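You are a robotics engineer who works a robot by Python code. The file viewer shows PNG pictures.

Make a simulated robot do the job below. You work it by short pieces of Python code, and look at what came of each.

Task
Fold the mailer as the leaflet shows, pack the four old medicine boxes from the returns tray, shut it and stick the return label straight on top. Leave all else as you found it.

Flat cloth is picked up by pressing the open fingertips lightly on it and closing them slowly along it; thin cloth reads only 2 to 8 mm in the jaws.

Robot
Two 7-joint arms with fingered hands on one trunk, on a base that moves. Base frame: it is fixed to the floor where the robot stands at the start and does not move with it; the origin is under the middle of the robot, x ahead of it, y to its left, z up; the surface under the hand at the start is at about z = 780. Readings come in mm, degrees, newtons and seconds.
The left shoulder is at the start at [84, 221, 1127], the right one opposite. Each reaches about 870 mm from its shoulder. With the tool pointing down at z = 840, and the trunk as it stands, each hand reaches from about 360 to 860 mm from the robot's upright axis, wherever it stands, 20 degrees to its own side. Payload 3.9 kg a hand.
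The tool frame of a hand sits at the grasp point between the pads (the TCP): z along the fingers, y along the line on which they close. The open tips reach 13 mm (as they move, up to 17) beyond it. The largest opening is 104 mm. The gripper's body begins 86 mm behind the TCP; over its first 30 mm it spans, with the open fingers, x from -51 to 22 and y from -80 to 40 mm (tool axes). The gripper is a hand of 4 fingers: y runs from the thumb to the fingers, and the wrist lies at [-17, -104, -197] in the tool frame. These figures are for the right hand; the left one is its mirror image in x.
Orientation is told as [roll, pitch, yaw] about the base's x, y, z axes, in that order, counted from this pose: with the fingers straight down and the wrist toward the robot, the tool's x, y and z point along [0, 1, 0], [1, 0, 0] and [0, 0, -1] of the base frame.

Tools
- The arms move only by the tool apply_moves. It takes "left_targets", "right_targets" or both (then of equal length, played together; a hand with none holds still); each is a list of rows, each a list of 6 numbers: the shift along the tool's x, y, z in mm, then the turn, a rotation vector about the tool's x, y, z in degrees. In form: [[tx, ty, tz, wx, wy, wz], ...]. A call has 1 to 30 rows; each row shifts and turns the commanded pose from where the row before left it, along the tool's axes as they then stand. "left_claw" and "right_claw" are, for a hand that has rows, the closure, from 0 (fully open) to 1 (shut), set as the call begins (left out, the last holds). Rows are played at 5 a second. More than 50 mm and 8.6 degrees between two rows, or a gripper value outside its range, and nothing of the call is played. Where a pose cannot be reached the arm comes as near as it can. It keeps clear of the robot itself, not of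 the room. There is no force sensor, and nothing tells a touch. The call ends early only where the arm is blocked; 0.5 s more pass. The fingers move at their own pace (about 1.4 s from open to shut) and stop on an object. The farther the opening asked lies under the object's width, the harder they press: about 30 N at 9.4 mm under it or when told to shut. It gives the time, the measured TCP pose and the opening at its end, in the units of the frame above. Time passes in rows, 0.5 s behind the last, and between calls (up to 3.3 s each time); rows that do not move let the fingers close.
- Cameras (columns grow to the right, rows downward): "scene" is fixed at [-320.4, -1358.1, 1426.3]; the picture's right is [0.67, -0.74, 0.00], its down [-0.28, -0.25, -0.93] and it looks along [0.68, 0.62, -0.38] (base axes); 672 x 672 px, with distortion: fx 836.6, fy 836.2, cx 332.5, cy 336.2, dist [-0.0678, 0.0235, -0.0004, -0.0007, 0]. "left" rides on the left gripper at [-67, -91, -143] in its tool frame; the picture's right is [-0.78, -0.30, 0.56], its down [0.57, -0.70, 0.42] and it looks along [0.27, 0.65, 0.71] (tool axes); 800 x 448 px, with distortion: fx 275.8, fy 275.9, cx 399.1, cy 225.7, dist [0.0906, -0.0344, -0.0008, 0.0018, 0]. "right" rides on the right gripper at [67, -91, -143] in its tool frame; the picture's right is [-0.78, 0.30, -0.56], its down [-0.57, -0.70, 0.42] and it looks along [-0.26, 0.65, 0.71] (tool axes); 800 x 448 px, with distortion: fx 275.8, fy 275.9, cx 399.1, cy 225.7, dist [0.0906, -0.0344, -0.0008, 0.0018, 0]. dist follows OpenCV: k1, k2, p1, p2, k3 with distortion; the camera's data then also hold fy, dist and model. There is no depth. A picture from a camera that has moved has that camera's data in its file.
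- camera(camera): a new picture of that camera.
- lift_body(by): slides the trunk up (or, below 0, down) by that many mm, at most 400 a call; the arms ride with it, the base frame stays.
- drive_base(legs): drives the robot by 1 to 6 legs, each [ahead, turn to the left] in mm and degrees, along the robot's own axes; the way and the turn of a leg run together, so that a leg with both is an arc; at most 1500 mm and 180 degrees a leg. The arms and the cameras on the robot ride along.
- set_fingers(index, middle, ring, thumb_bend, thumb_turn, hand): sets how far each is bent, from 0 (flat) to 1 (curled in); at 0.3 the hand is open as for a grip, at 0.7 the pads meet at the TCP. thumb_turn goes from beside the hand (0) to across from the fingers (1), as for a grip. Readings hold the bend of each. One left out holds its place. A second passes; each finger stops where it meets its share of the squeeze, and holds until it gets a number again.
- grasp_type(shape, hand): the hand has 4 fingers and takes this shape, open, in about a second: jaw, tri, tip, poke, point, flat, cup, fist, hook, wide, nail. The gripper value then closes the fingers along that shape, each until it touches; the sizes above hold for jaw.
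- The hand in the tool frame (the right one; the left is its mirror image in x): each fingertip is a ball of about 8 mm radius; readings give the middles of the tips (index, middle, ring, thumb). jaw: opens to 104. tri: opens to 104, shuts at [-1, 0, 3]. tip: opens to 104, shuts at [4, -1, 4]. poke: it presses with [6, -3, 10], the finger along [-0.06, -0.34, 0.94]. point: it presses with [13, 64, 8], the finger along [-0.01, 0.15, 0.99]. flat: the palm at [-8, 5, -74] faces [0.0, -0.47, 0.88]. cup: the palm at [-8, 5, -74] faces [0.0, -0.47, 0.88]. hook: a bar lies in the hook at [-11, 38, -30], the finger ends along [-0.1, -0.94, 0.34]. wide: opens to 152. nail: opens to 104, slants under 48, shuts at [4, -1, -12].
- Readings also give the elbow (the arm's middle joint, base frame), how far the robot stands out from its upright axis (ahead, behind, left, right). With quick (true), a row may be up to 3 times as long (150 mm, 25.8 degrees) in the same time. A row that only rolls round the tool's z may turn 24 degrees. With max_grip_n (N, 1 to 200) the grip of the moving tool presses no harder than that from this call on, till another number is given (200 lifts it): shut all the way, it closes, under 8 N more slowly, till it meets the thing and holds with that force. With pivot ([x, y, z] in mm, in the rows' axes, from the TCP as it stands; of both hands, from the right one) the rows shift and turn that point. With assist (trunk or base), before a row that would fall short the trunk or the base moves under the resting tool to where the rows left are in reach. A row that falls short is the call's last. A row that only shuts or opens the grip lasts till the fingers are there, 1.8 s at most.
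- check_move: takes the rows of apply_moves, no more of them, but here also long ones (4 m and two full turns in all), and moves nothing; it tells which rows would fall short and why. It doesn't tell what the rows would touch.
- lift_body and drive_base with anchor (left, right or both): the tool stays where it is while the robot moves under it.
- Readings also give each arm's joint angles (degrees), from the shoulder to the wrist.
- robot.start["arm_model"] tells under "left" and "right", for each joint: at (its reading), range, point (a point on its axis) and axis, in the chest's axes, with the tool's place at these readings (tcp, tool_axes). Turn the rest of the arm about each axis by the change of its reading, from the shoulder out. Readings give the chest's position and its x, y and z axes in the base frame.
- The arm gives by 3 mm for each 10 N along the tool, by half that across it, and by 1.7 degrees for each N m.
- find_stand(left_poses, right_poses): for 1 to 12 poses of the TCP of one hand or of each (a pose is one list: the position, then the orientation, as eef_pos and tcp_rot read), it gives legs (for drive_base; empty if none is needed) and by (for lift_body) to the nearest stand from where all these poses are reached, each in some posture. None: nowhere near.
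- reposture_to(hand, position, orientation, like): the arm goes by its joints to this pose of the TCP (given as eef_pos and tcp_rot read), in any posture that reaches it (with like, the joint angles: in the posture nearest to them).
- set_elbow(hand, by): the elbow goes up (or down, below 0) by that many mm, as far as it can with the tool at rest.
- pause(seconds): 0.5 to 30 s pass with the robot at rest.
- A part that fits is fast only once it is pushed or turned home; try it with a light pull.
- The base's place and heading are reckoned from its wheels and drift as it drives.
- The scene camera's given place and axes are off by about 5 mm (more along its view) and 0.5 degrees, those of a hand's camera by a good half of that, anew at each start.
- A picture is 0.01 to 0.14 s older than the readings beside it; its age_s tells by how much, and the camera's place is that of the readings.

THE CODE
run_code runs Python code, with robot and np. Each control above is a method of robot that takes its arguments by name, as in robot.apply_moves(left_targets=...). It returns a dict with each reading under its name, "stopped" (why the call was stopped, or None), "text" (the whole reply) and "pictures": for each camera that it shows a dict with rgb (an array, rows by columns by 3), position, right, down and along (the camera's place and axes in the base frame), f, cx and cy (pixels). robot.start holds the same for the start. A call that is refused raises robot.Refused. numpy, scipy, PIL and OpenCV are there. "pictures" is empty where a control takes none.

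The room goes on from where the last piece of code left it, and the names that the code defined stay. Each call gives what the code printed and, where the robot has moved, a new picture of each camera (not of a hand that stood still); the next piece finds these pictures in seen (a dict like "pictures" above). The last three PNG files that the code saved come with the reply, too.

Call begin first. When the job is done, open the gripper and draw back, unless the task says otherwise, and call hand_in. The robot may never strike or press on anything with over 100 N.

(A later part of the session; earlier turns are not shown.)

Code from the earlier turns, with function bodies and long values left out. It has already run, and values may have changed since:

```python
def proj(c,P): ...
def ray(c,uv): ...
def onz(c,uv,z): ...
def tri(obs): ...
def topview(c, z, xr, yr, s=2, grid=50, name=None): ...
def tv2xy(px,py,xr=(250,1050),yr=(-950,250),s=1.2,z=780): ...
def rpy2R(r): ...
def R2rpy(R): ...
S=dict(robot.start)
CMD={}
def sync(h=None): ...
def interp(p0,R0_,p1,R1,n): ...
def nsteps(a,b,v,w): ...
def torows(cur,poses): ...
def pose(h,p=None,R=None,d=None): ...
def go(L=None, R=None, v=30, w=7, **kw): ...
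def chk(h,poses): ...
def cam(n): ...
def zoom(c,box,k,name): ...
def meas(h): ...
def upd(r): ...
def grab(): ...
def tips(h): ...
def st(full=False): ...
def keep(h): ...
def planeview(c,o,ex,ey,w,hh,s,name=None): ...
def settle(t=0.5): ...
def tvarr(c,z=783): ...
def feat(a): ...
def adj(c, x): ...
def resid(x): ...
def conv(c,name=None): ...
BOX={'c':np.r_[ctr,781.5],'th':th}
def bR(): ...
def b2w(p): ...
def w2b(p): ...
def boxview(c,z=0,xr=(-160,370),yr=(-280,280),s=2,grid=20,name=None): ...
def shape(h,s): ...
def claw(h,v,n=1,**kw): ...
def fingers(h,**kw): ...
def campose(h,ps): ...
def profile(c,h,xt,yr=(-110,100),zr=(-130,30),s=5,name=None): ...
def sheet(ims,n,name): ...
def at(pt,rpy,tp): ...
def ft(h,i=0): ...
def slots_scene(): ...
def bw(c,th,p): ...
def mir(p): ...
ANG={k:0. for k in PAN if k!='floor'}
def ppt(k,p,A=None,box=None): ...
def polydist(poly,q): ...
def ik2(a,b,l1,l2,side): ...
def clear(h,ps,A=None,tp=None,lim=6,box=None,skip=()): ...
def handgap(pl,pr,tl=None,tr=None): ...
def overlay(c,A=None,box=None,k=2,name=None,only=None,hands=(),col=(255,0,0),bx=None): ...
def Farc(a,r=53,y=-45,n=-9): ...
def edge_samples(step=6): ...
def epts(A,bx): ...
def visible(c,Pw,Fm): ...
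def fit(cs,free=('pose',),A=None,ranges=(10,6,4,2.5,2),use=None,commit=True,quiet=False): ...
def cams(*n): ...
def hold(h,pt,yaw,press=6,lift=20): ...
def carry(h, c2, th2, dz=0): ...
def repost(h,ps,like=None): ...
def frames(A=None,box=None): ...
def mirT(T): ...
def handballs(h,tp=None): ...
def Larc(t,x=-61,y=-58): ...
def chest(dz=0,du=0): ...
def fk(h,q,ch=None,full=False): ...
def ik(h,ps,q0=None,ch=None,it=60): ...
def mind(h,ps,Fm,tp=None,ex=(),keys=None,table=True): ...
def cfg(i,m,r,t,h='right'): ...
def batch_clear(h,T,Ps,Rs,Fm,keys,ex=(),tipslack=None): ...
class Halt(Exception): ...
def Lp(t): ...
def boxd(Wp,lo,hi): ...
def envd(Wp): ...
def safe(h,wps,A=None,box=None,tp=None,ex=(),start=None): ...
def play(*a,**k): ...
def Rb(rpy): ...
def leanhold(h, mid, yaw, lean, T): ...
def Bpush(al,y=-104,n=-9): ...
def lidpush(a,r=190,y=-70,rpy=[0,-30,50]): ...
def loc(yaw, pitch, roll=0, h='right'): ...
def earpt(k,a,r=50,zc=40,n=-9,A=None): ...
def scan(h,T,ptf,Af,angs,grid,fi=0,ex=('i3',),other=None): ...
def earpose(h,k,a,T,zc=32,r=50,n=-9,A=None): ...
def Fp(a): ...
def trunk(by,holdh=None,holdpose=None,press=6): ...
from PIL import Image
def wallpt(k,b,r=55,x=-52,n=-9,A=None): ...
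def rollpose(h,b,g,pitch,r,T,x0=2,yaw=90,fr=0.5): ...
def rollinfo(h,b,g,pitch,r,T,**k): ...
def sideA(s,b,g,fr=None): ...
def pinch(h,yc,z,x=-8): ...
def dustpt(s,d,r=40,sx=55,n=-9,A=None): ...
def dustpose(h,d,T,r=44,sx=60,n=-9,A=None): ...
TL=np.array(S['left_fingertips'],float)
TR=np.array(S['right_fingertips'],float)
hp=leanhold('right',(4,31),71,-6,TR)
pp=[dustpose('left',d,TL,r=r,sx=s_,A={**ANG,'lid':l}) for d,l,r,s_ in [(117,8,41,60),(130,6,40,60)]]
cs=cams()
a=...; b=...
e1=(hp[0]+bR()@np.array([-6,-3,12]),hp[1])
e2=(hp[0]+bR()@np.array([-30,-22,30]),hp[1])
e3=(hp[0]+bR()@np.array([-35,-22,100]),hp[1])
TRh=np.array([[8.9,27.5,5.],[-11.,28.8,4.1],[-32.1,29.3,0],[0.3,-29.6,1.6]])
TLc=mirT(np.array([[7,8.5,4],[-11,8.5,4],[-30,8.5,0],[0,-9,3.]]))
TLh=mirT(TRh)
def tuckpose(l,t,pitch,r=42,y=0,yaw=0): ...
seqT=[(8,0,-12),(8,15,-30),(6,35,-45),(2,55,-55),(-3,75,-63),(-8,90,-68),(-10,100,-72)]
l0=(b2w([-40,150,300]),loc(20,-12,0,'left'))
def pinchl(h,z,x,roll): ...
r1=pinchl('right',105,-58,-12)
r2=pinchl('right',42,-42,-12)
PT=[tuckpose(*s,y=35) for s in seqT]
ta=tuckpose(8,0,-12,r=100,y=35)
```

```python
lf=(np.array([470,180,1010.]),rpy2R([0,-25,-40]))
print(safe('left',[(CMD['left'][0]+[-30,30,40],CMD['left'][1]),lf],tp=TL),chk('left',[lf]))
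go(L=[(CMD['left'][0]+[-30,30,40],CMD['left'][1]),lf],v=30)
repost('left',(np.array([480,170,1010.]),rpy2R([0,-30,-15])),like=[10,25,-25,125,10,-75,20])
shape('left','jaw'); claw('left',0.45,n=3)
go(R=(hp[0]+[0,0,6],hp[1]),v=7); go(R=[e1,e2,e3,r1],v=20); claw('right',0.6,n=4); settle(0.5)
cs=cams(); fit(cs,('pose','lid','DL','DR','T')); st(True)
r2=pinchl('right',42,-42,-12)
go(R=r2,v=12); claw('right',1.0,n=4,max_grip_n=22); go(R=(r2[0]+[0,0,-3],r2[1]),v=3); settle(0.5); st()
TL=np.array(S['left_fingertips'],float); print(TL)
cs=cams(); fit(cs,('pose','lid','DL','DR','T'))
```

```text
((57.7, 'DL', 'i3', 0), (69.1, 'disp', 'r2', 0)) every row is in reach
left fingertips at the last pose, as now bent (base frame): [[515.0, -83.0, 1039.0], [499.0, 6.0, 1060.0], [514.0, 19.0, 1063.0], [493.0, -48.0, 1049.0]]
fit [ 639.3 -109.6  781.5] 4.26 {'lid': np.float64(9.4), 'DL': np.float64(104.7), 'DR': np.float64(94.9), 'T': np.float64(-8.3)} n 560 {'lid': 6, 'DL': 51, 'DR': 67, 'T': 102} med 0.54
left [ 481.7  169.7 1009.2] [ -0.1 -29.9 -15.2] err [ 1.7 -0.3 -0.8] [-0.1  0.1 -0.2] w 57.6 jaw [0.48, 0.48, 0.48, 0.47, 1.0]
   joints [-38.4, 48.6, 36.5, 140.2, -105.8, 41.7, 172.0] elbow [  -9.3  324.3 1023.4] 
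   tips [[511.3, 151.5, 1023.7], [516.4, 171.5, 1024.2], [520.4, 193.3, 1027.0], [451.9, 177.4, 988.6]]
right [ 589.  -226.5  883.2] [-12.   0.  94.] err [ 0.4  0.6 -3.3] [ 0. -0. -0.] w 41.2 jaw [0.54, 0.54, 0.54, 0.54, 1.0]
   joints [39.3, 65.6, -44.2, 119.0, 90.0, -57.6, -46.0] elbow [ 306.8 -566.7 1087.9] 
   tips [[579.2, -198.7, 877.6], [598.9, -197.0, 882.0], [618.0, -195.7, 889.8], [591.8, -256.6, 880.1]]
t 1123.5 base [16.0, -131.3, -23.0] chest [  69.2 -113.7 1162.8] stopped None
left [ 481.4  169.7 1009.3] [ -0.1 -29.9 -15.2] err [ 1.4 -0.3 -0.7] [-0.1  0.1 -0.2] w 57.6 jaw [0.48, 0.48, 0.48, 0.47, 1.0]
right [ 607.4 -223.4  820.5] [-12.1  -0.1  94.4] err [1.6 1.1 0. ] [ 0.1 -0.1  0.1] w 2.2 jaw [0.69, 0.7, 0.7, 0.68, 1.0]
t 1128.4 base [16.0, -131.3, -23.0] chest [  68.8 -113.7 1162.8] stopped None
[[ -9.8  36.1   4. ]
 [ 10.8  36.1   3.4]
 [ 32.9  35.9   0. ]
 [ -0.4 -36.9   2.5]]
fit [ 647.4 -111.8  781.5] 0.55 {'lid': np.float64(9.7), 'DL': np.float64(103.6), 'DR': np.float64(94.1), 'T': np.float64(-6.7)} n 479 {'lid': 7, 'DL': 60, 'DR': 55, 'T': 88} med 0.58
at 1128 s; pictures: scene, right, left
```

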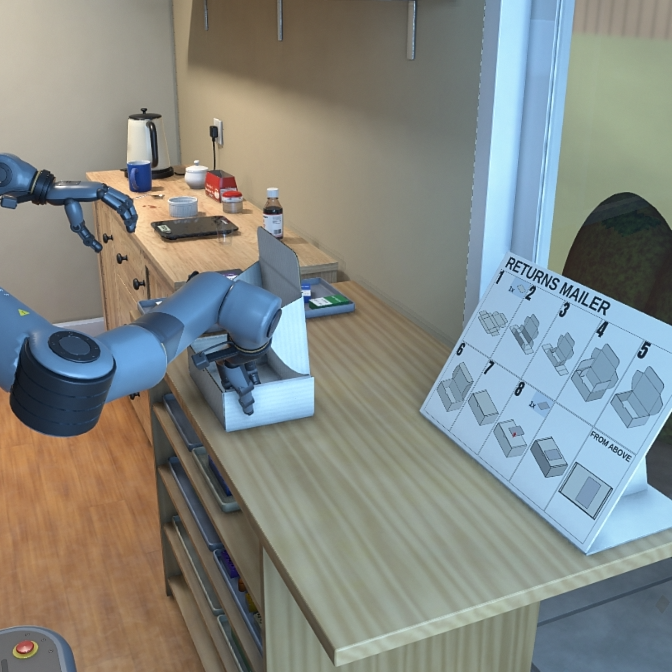

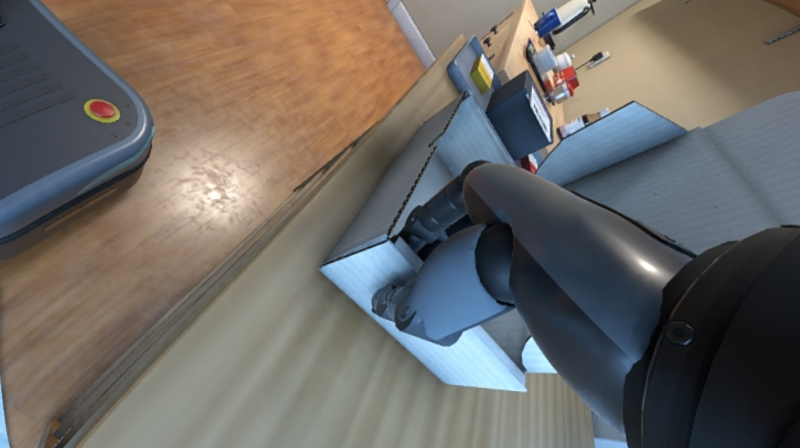

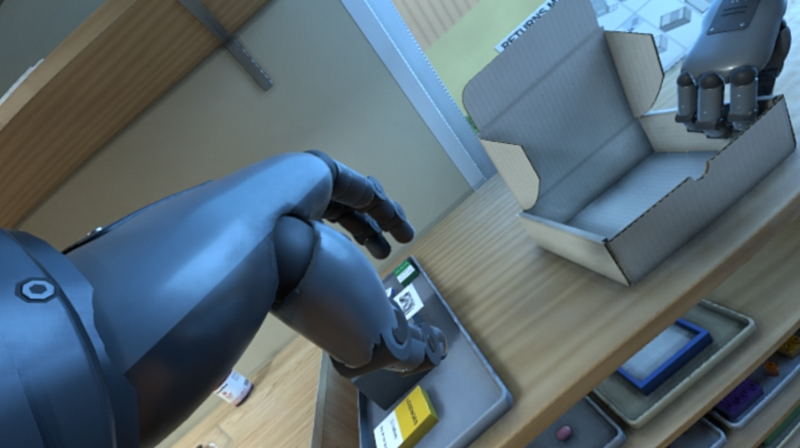

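```python
ANG['T']=-6.
seqT=[(9.5,-6,-28),(11,12,-38),(8,35,-48),(2,55,-56),(-3,75,-63),(-8,90,-68),(-10,100,-72)]
PT=[tuckpose(*s,y=35) for s in seqT]
ts=tuckpose(9.5,-6,-28,r=44,y=185)
tf=(ts[0]+[-90,60,0],ts[1])
q=np.array([20,30,-20,90,0,-40,0.])
for p in [tf,ts]+PT:
    q,e=ik('left',p,q); print(p[0].round(0),q.round(0),e.__round__(1))
q,e=ik('left',tf,[20,30,-20,90,0,-40,0.])
repost('left',tf,like=q); st(True)
print(safe('left',[ts,PT[0]],tp=TL),chk('left',[ts]+PT))
```

```text
[ 610.  134. 1038.] [  8.  23.  -7. 139.   5. -80.  23.] 0.1
[ 700.   74. 1038.] [ 24.  21. -16. 120.  -1. -77.  30.] 0.0
[ 701.  -76. 1036.] [ 34.   9. -33. 109. -16. -82.  43.] 0.0
[ 683.  -76. 1032.] [ 27.  12. -38. 114. -28. -73.  49.] 0.1
[ 678.  -77. 1025.] [ 21.  15. -42. 113. -41. -62.  58.] 0.2
[ 686.  -76. 1018.] [ 19.  17. -42. 108. -54. -54.  69.] 0.1
[ 693.  -76. 1008.] [ 17.  18. -42. 102. -68. -48.  83.] 0.1
[704. -76. 999.] [ 18.  19. -42.  97. -78. -47.  95.] 0.0
[708. -76. 992.] [ 20.  21. -43.  93. -85. -48. 105.] 0.0
left [ 609.2  133.6 1037.7] [ -0.3 -27.8   0.9] err [-0.5 -0.1 -0.3] [-0.3  0.2  0.2] w 57.4 jaw [0.48, 0.48, 0.48, 0.47, 1.0]
   joints [7.9, 77.1, -17.8, 141.2, 15.7, -60.8, 70.3] elbow [ 181.8  387.7 1097. ] 
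   tips [[643.1, 124.4, 1051.0], [642.6, 145.0, 1051.5], [640.5, 167.0, 1054.3], [577.7, 132.7, 1018.3]]
right [ 607.2 -223.3  820.4] [-12.   -0.1  94.4] err [ 1.5  1.1 -0.1] [0.1 0.  0.1] w 1.8 jaw [0.69, 0.7, 0.7, 0.68, 1.0]
   joints [37.8, 58.7, -48.9, 109.8, 86.3, -54.6, -52.5] elbow [ 318.1 -548.2 1061. ] 
   tips [[599.0, -214.8, 814.7], [617.7, -214.8, 818.1], [635.5, -213.9, 826.9], [608.4, -235.3, 818.0]]
t 1132.1 base [16.0, -131.3, -23.0] chest [  69.1 -114.5 1165.4] stopped None
((22.1, 'T', 'i2', 1), (169.8, 'disp', 't3', 0)) every row is in reach
left fingertips at the last pose, as now bent (base frame): [[626.0, -373.0, 1025.0], [634.0, -354.0, 1025.0], [639.0, -332.0, 1026.0], [608.0, -354.0, 956.0]]
at 1132 s; pictures: scene, left
```

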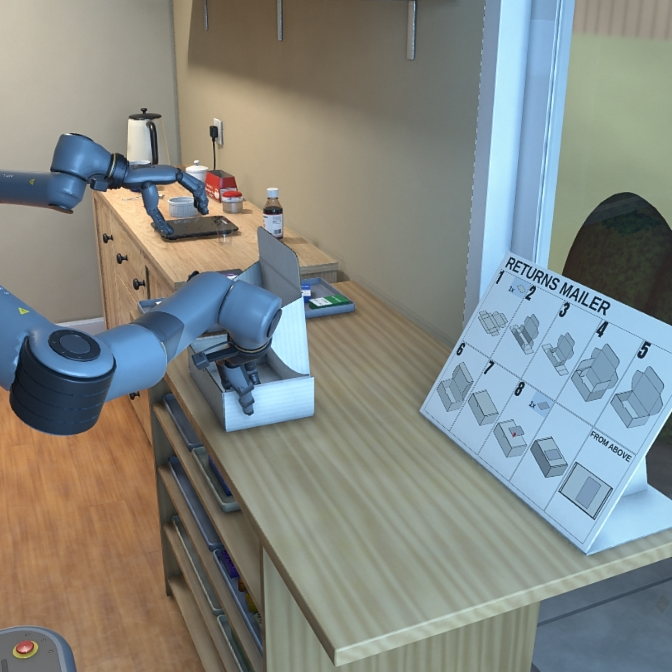

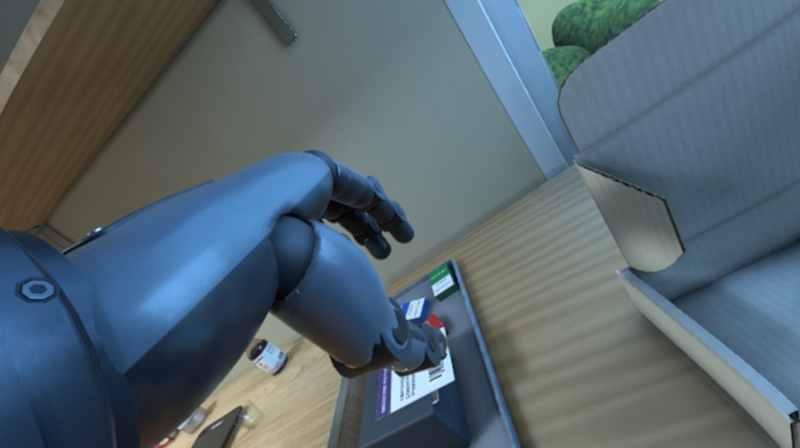

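```python
cs=cams(); fit(cs,('pose','lid','T')); print([handgap(p,CMD['right'],TLc,TRh)[0] for p in PT])
l0_,t0_=ANG['lid'],ANG['T']
seqT[0]=(l0_,t0_,-28); PT=[tuckpose(*s,y=35) for s in seqT]; ts=tuckpose(l0_,t0_,-28,r=44,y=185)
go(L=[ts,PT[0]],v=20); settle(0.5)
claw('left',1.0,n=5,max_grip_n=25); settle(0.5)
go(L=PT[1:4],v=5,w=4); settle(0.5); st()
cs=cams()
a,b=fit(cs,('pose','lid','T'),A={**ANG,'lid':2,'T':55},commit=False)
overlay(cs[0],A=a,bx=b,box=(140,180,380,450),k=4,name='a.png',only=('lid','DL','DR','T','F','SL'))
```

```text
fit [ 647.3 -112.9  781.5] 0.43 {'lid': np.float64(9.5), 'T': np.float64(-5.3)} n 328 {'lid': 6, 'T': 73} med 0.63
[148.7, 143.0, 136.6, 120.5, 92.2, 69.4, 54.2]
left [ 682.3  -78.5 1027.7] [  0.2 -56.4  -0.1] err [-3.5 -0.9  9.4] [ 0.1 -0.4 -0.4] w 0.0 jaw [0.7, 0.7, 0.7, 0.7, 1.0]
right [ 605.4 -224.1  821.2] [-12.1   0.   94.4] err [-0.4  0.3  0.7] [ 0.  -0.1  0.1] w 1.9 jaw [0.7, 0.7, 0.7, 0.68, 1.0]
t 1142.5 base [16.0, -131.3, -23.0] chest [  66.3 -113.8 1162.2] stopped None
fit [ 645.9 -112.4  781.5] 0.74 {'lid': np.float64(7.4), 'T': np.float64(30.9)} n 300 {'lid': 7, 'T': 73} med 0.56
at 1143 s; pictures: scene, left, a.png
```

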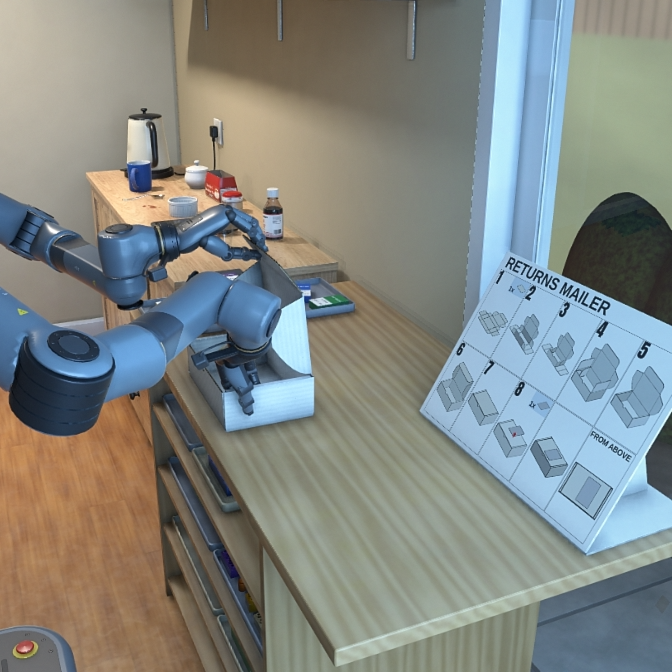

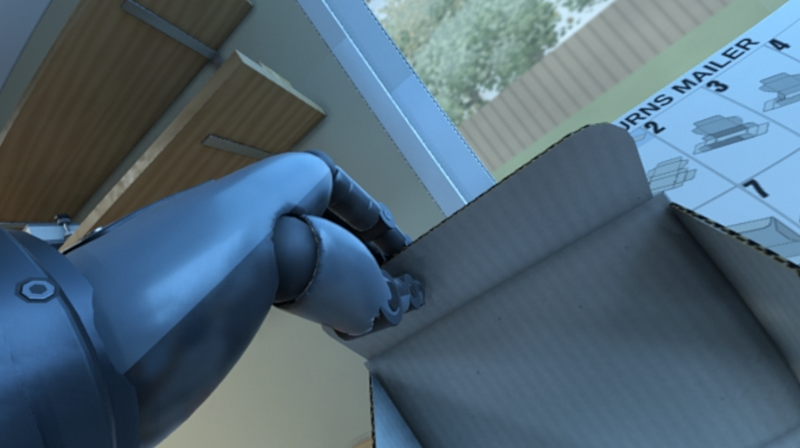

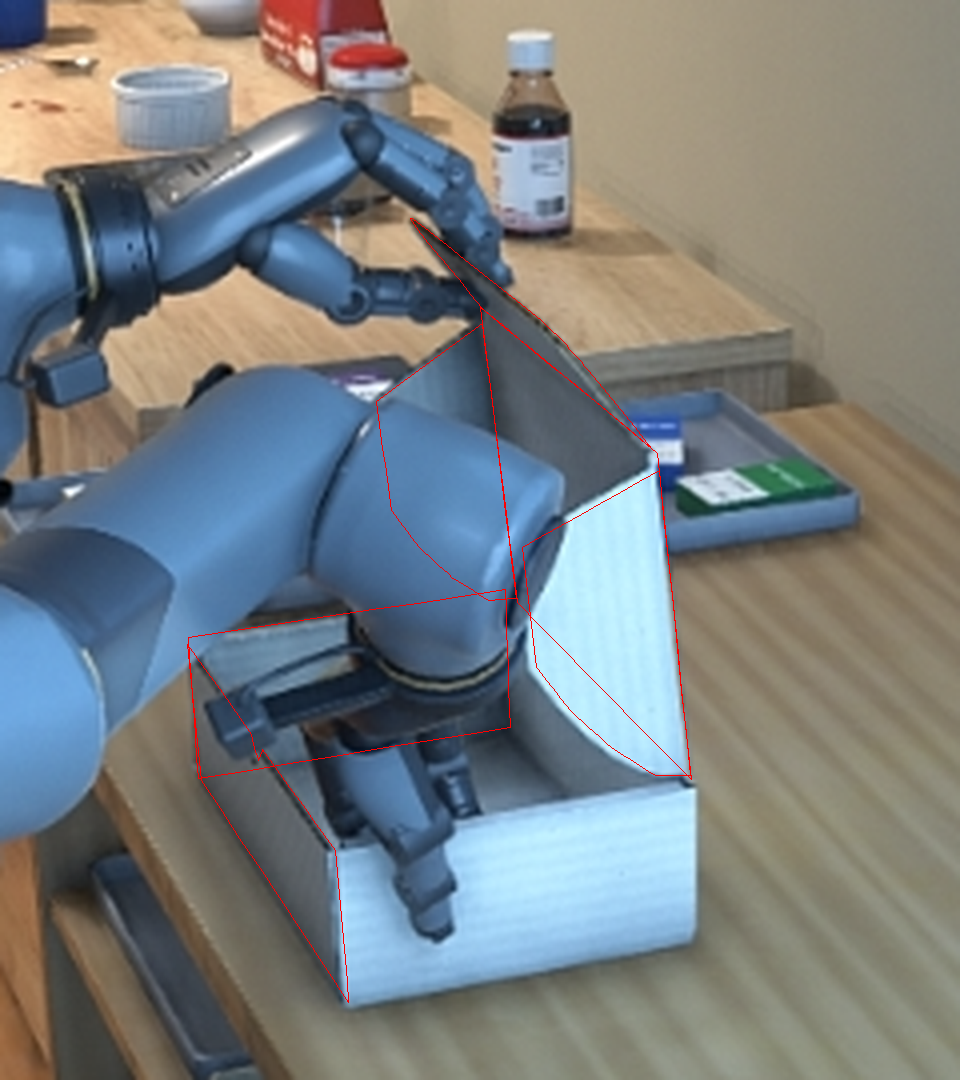

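```python
settle(0.5); st(True); print(S['left_fingertips'])
cs=cams(); a,b=fit(cs,('pose','lid','T'),A=a,commit=False)
R_,t_=frames(a,b)['T']; print(((tips('left')-t_)@R_).round(1))
print(clear('left',meas('left'),a,box=b,lim=8))
zoom(cs[0],(190,190,310,310),8,'a.png'); zoom(cs[1],(300,180,520,380),5,'b.png')
```

```text
left [ 682.2  -77.7 1026. ] [  0.2 -56.4  -0.1] err [-3.6 -0.2  7.7] [ 0.1 -0.4 -0.4] w 0.0 jaw [0.7, 0.7, 0.7, 0.7, 1.0]
   joints [41.9, 40.7, -64.7, 112.2, -39.2, -72.4, 91.6] elbow [ 338.8  257.8 1007.2] 
   tips [[688.2, -84.9, 1028.1], [688.3, -67.0, 1028.4], [686.5, -47.6, 1032.1], [680.2, -78.1, 1018.7]]
right [ 605.4 -224.1  821.2] [-12.1   0.   94.4] err [-0.4  0.3  0.7] [ 0.  -0.1  0.1] w 1.9 jaw [0.7, 0.7, 0.7, 0.68, 1.0]
   joints [38.0, 58.6, -48.9, 109.7, 86.3, -54.7, -52.5] elbow [ 318.2 -547.7 1058.9] 
   tips [[598.9, -216.2, 815.5], [616.6, -215.5, 820.5], [633.6, -214.7, 827.7], [606.5, -236.1, 818.8]]
t 1143.0 base [16.0, -131.3, -23.0] chest [  66.3 -113.9 1162.2] stopped None
[[-7.2, 5.1, 3.8], [10.7, 5.4, 3.8], [30.2, 7.4, 0.3], [-0.4, -7.2, 2.4]]
fit [ 645.9 -112.5  781.5] 0.76 {'lid': np.float64(7.2), 'T': np.float64(31.9)} n 298 {'lid': 7, 'T': 70} med 0.53
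[[327.3  27.   -6. ]
 [327.3  44.9  -6.5]
 [331.2  64.4  -7.5]
 [324.6  33.9   6. ]]
{'T': ('i2', -4.4)}
at 1143 s; pictures: scene, a.png, b.png
```

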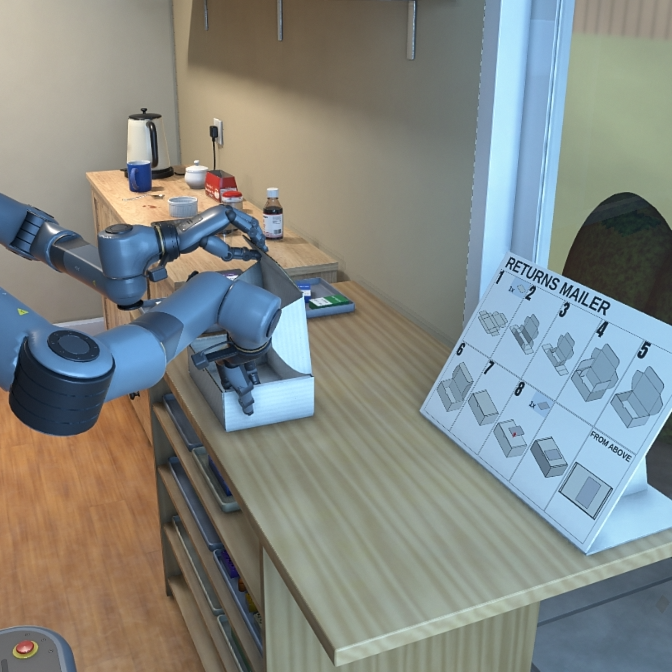

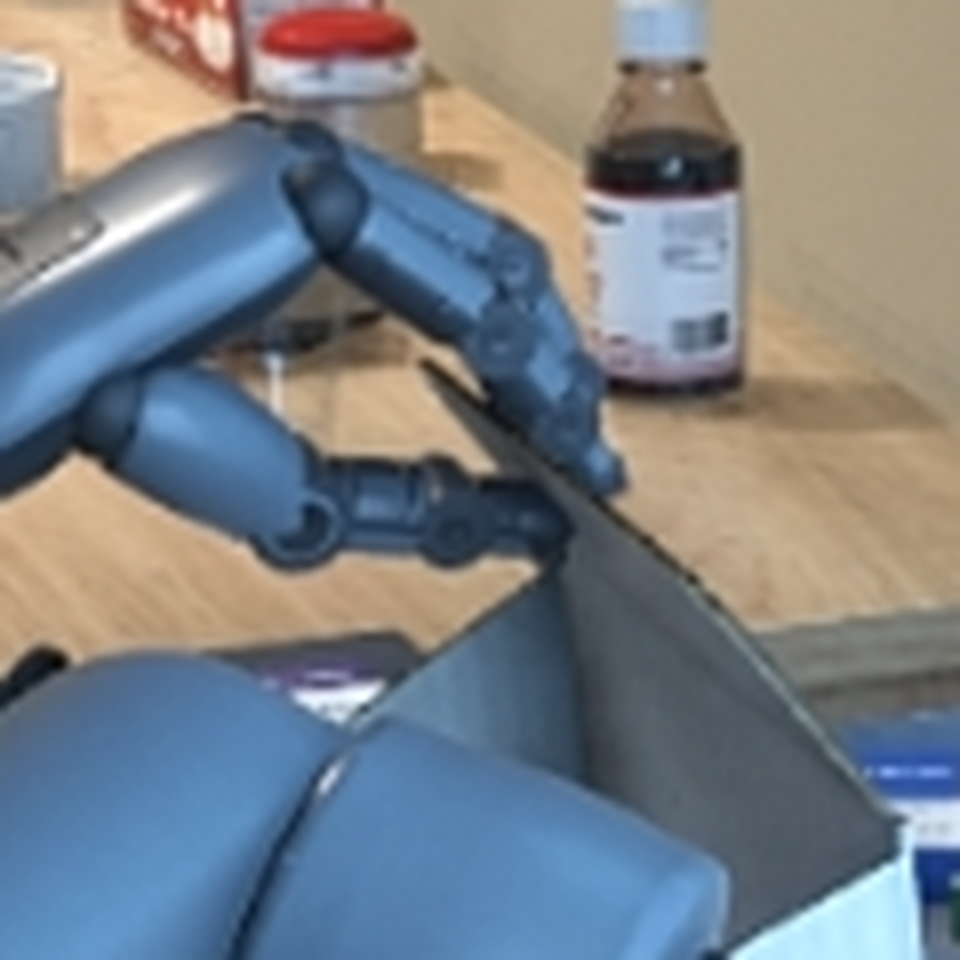

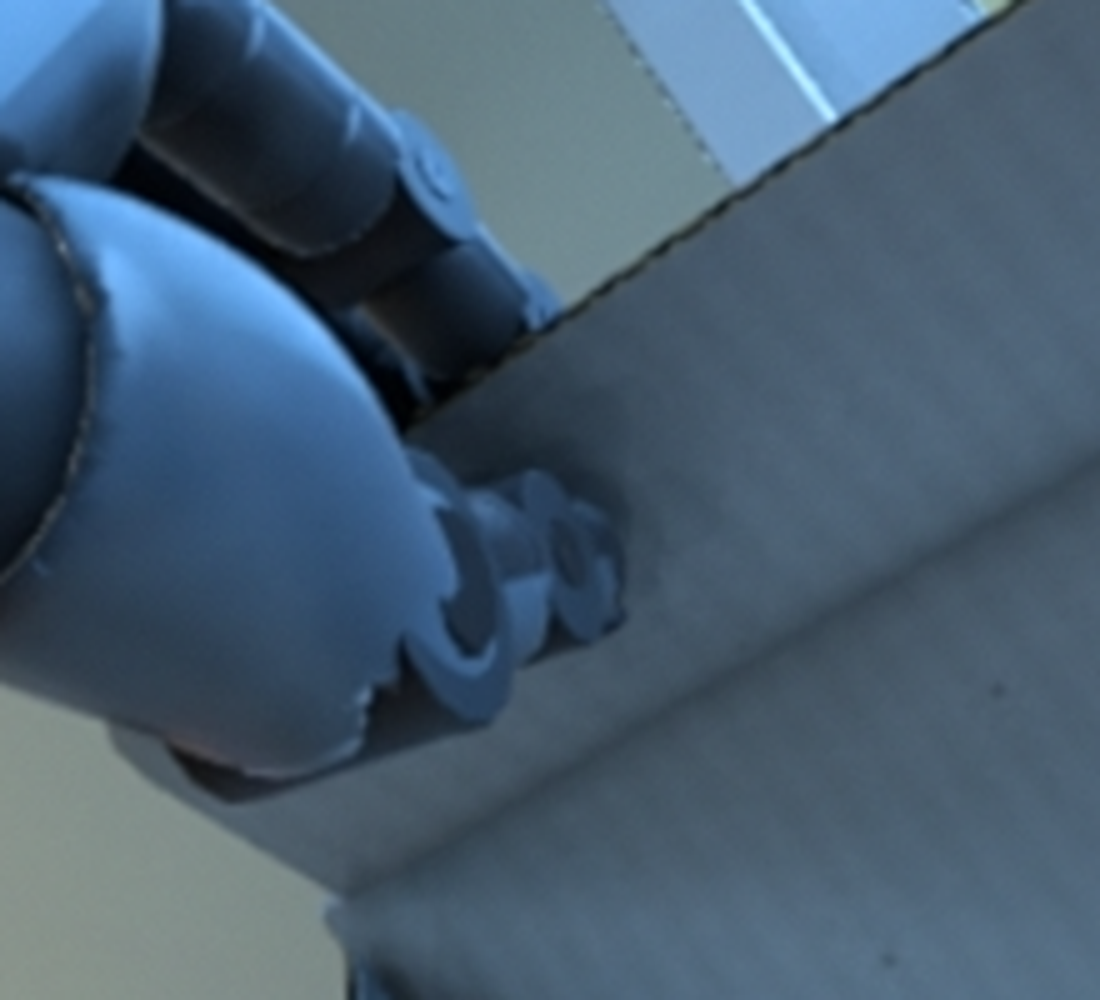

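```python
p1=tuckpose(4,50,-72,r=41,y=35)
print(chk('left',[p1,tuckpose(0,70,-80,r=41,y=35),tuckpose(-5,90,-85,r=41,y=35),tuckpose(-8,100,-85,r=41,y=35)]),handgap(tuckpose(-8,100,-85,r=41,y=35),CMD['right'],TLc,TRh))
go(L=p1,v=5,w=3); settle(0.5); st(); print(S['left_fingertips'])
cs=cams(); a,b=fit(cs,('pose','lid','T'),A={**ANG,'lid':4,'T':48},commit=False)
zoom(cs[0],(190,190,310,310),8,'a.png')
```

```text
every row is in reach
left fingertips at the last pose, as now bent (base frame): [[613.0, -365.0, 996.0], [620.0, -348.0, 996.0], [624.0, -329.0, 998.0], [613.0, -357.0, 983.0]] (30.4, 'cam', 'i1')
left [ 681.4  -78.4 1019.9] [  0.7 -72.1  -0.8] err [-1.1 -0.8  1.3] [ 0.2 -0.1 -0.6] w 0.0 jaw [0.7, 0.7, 0.7, 0.7, 1.0]
right [ 605.4 -224.2  821.1] [-12.    0.   94.4] err [-0.3  0.2  0.6] [ 0.  -0.   0.1] w 2.0 jaw [0.7, 0.7, 0.7, 0.68, 1.0]
t 1145.1 base [16.0, -131.3, -23.0] chest [  68.2 -113.3 1163.7] stopped None
[[-7.2, 5.1, 3.8], [10.7, 5.4, 3.8], [30.2, 7.4, 0.3], [0.3, -7.9, 2.1]]
fit [ 646.3 -113.1  781.5] 0.42 {'lid': np.float64(5.2), 'T': np.float64(47.7)} n 301 {'lid': 5, 'T': 67} med 0.56
at 1145 s; pictures: scene, left, a.png
```

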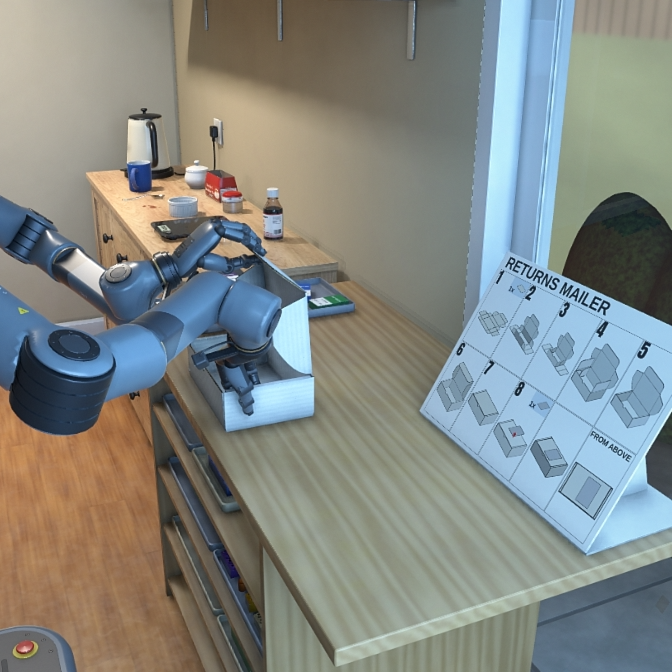

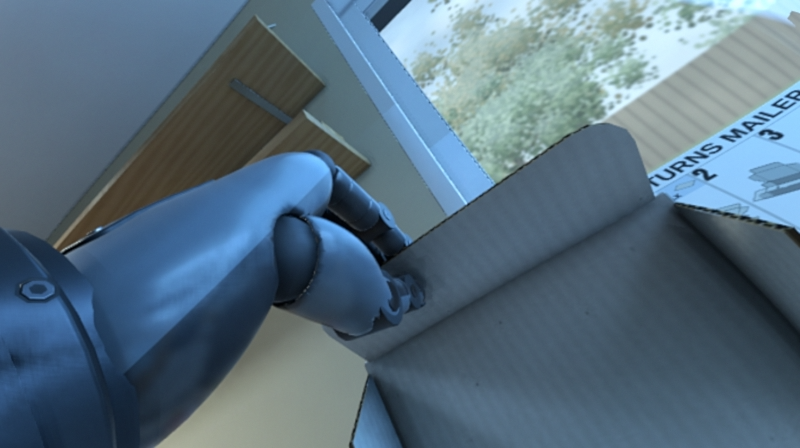

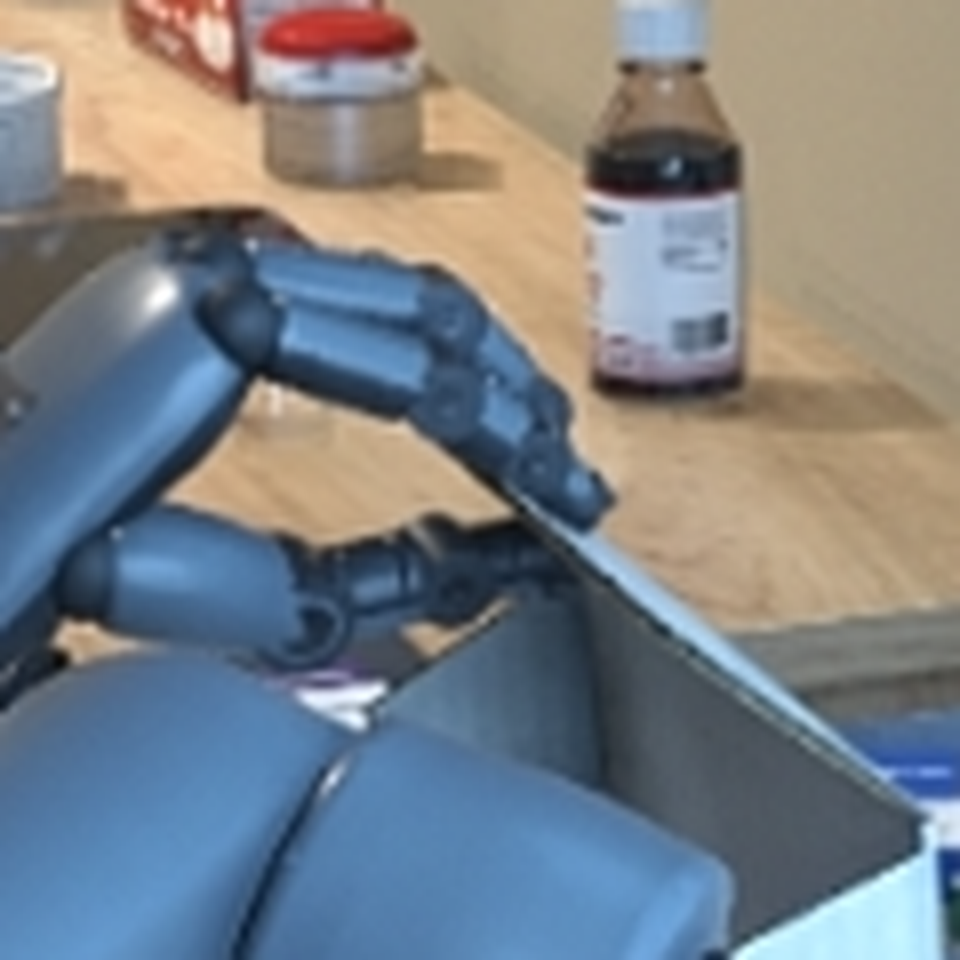

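```python
PP=[tuckpose(l,t,p,r=41,y=35) for l,t,p in [(-1,68,-78),(-9,85,-80),(-17,102,-82)]]
print([handgap(p,CMD['right'],TLc,TRh) for p in PP])
go(L=PP,v=5,w=3); settle(0.5); st()
cs=cams(); a,b=fit(cs,('pose','lid','T'),A={**ANG,'lid':-17,'T':100},commit=False)
zoom(cs[0],(160,200,380,440),4,'a.png')
go(L=[tuckpose(l,t,p,r=41,y=35) for l,t,p in [(-12,85,-75),(-6,68,-62)]],v=5,w=4)
claw('left',0.65,n=4,max_grip_n=200); settle(0.5)
p,R=CMD['left']; go(L=(p-R[:,2]*55,R),v=12); settle(0.5)
cs=cams(); a,b=fit(cs,('pose','lid','T'),A={**ANG,'lid':-3,'T':66},commit=False)
overlay(cs[0],A=a,bx=b,box=(140,180,380,450),k=4,name='b.png',only=('lid','DL','DR','T','F','SL'))
```

```text
[(60.2, 'cam', 'palm'), (42.0, 'cam', 'i1'), (24.4, 'cam', 'i1')]
left [725.1 -77.9 994.3] [  1.  -82.5  -1. ] err [-1.1 -0.7  4.1] [ 0.1 -0.5 -0.4] w 0.0 jaw [0.71, 0.71, 0.71, 0.7, 1.0]
right [ 605.3 -224.4  821.2] [-12.   -0.1  94.4] err [-0.5  0.1  0.7] [0.1 0.  0.1] w 1.8 jaw [0.7, 0.7, 0.7, 0.68, 1.0]
t 1148.5 base [16.0, -131.3, -23.0] chest [  67.3 -115.2 1162.7] stopped None
fit [ 647.1 -111.8  781.5] 0.21 {'lid': np.float64(-16.5), 'T': np.float64(100.1)} n 295 {'lid': 5, 'T': 77} med 0.44
fit [ 647.8 -112.4  781.5] -0.13 {'lid': np.float64(-5.5), 'T': np.float64(65.1)} n 346 {'lid': 6, 'T': 99} med 0.33
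at 1155 s; pictures: scene, left, a.png, b.png
```

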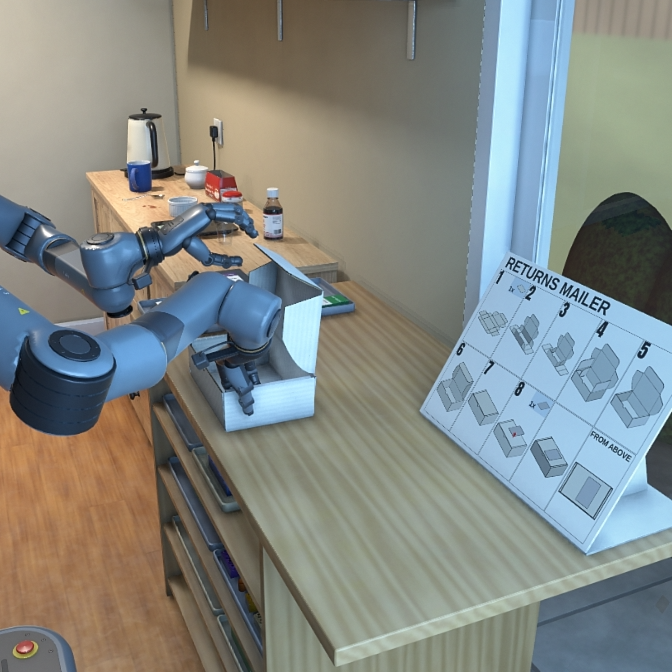

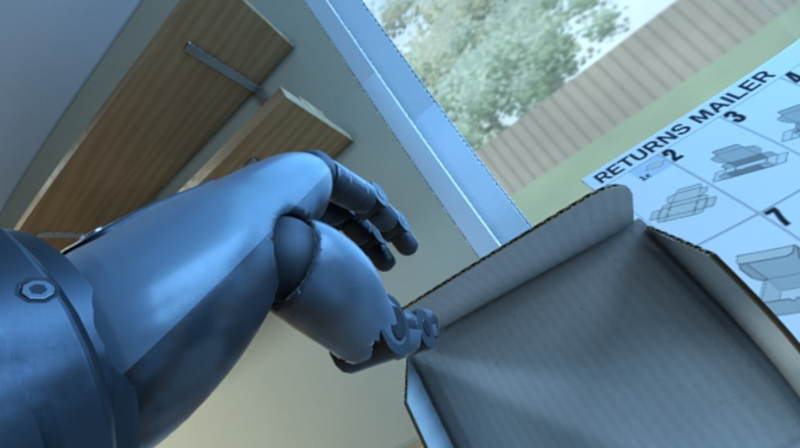

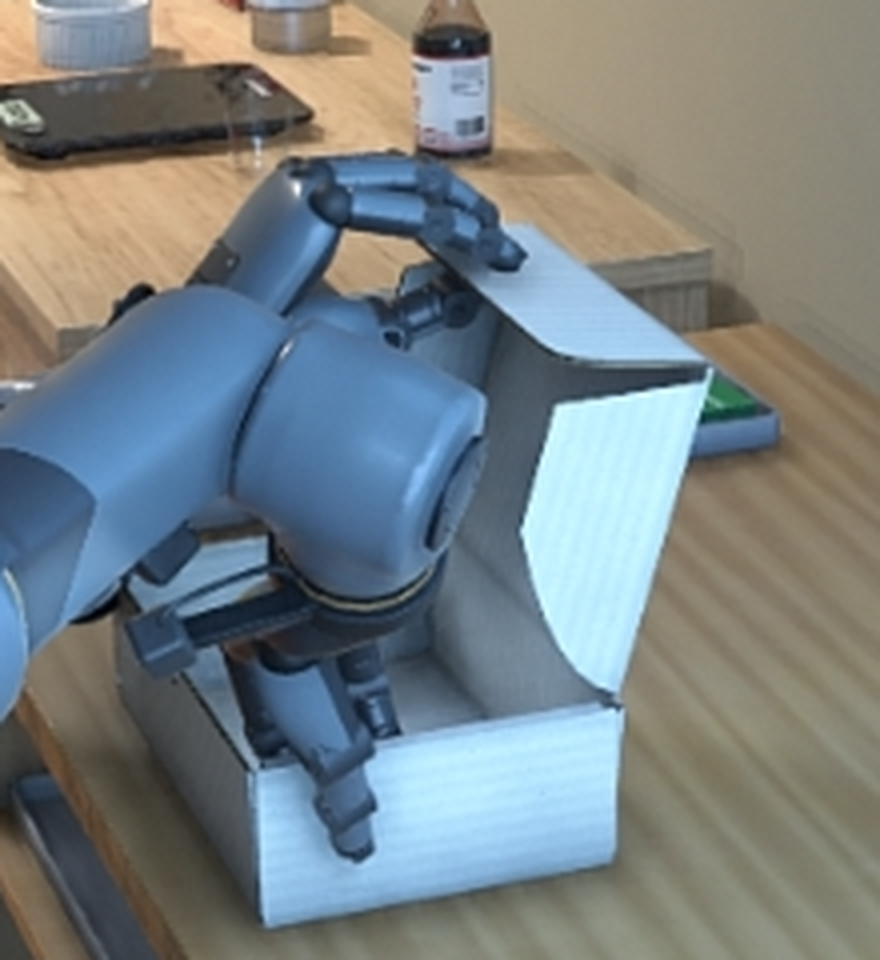

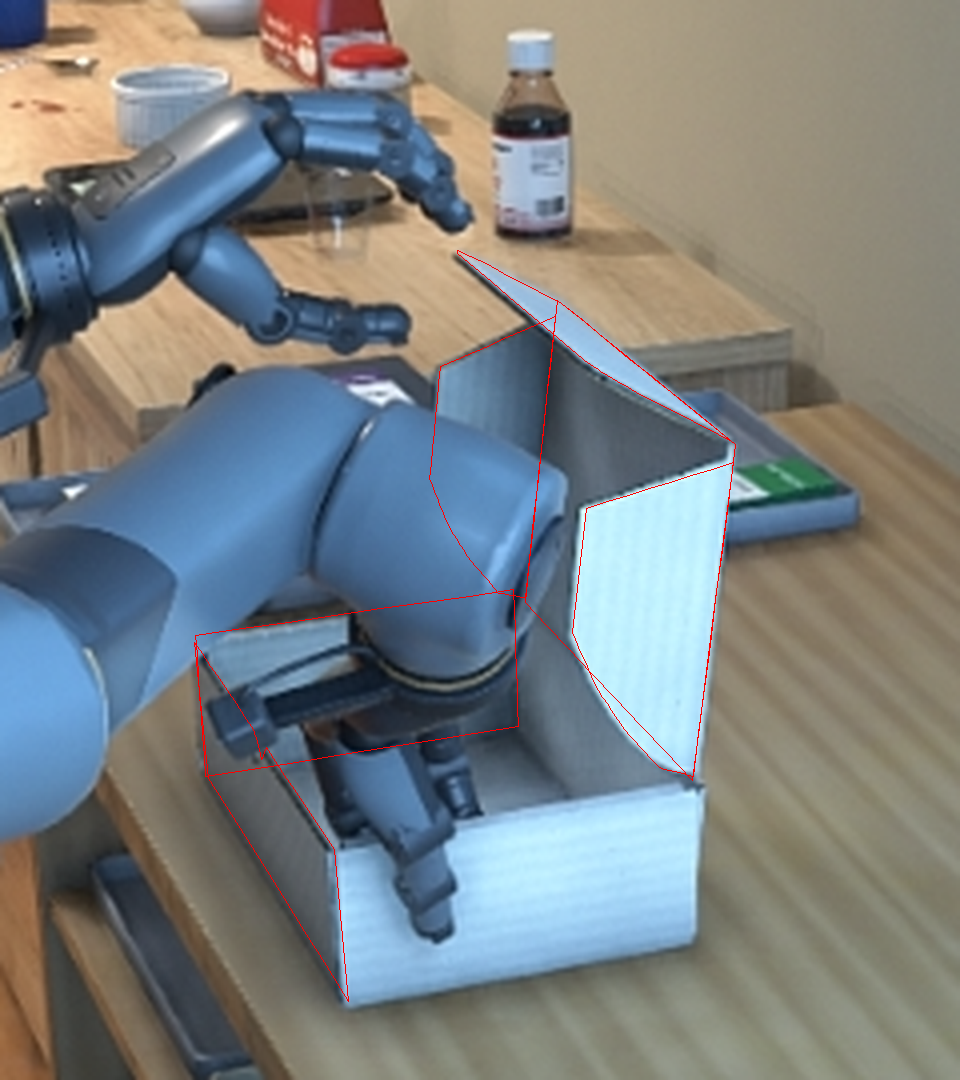

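```python
ANG.update(a); BOX.update(b)
go(R=r2,v=3); claw('right',0.62,n=4,max_grip_n=200); settle(0.5)
TL=np.array(S['left_fingertips'],float)
v1=(np.array([600,330,1010.]),rpy2R([0,-5,0])); lw=(np.array([590,100,1040.]),rpy2R([0,-35,0]))
print(safe('left',[lw,v1],tp=TL),chk('left',[lw,v1]))
go(L=[lw,v1],v=30,w=6)
go(R=[r1,(np.array([500,-400,950.]),rpy2R([0,-15,55]))],v=25); settle(0.5)
V1=cam('left'); SC=cam('scene')
v2=(np.array([740,370,1000.]),rpy2R([0,-5,5])); print(chk('left',[v2]))
go(L=v2,v=25); settle(0.6); V2=cam('left')
Image.fromarray(V1['rgb']).resize((1600,896),Image.LANCZOS).save('a.png'); Image.fromarray(V2['rgb']).resize((1600,896),Image.LANCZOS).save('b.png'); st(True)
```

```text
((29.9, 'T', 'i3', 0), (130.6, 'disp', 'i3', 1)) every row is in reach
left fingertips at the last pose, as now bent (base frame): [[703.0, 39.0, 1008.0], [711.0, 57.0, 1008.0], [720.0, 76.0, 1012.0], [658.0, 69.0, 1005.0]]
every row is in reach
left fingertips at the last pose, as now bent (base frame): [[849.0, 20.0, 998.0], [856.0, 39.0, 998.0], [862.0, 59.0, 1002.0], [802.0, 46.0, 995.0]]
left [ 740.8  370.4 1001.6] [ 0.1 -5.2  4.9] err [0.8 0.4 1.6] [ 0.1 -0.2 -0.1] w 37.4 jaw [0.56, 0.56, 0.56, 0.55, 1.0]
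   joints [34.3, 51.8, -2.5, 83.1, 45.7, -75.0, 9.6] elbow [ 300.8  323.  1044.1] 
   tips [[767.3, 364.5, 999.8], [766.1, 383.3, 1000.0], [763.4, 405.5, 1004.1], [713.9, 368.3, 997.5]]
right [ 501.5 -398.5  947.9] [  0.1 -14.7  55.2] err [ 1.5  1.5 -2.1] [-0.2  0.3  0.2] w 36.7 jaw [0.55, 0.55, 0.55, 0.55, 1.0]
   joints [36.2, 122.2, -52.0, 129.8, 165.0, -29.0, -75.5] elbow [ 141.7 -590.1 1304. ] 
   tips [[509.8, -371.1, 950.4], [526.1, -381.3, 951.2], [542.9, -394.7, 955.0], [485.4, -420.5, 937.6]]
t 1167.8 base [16.0, -131.3, -23.0] chest [  68.9 -114.8 1165.2] stopped None
at 1168 s; pictures: scene, right, left, a.png, b.png
```

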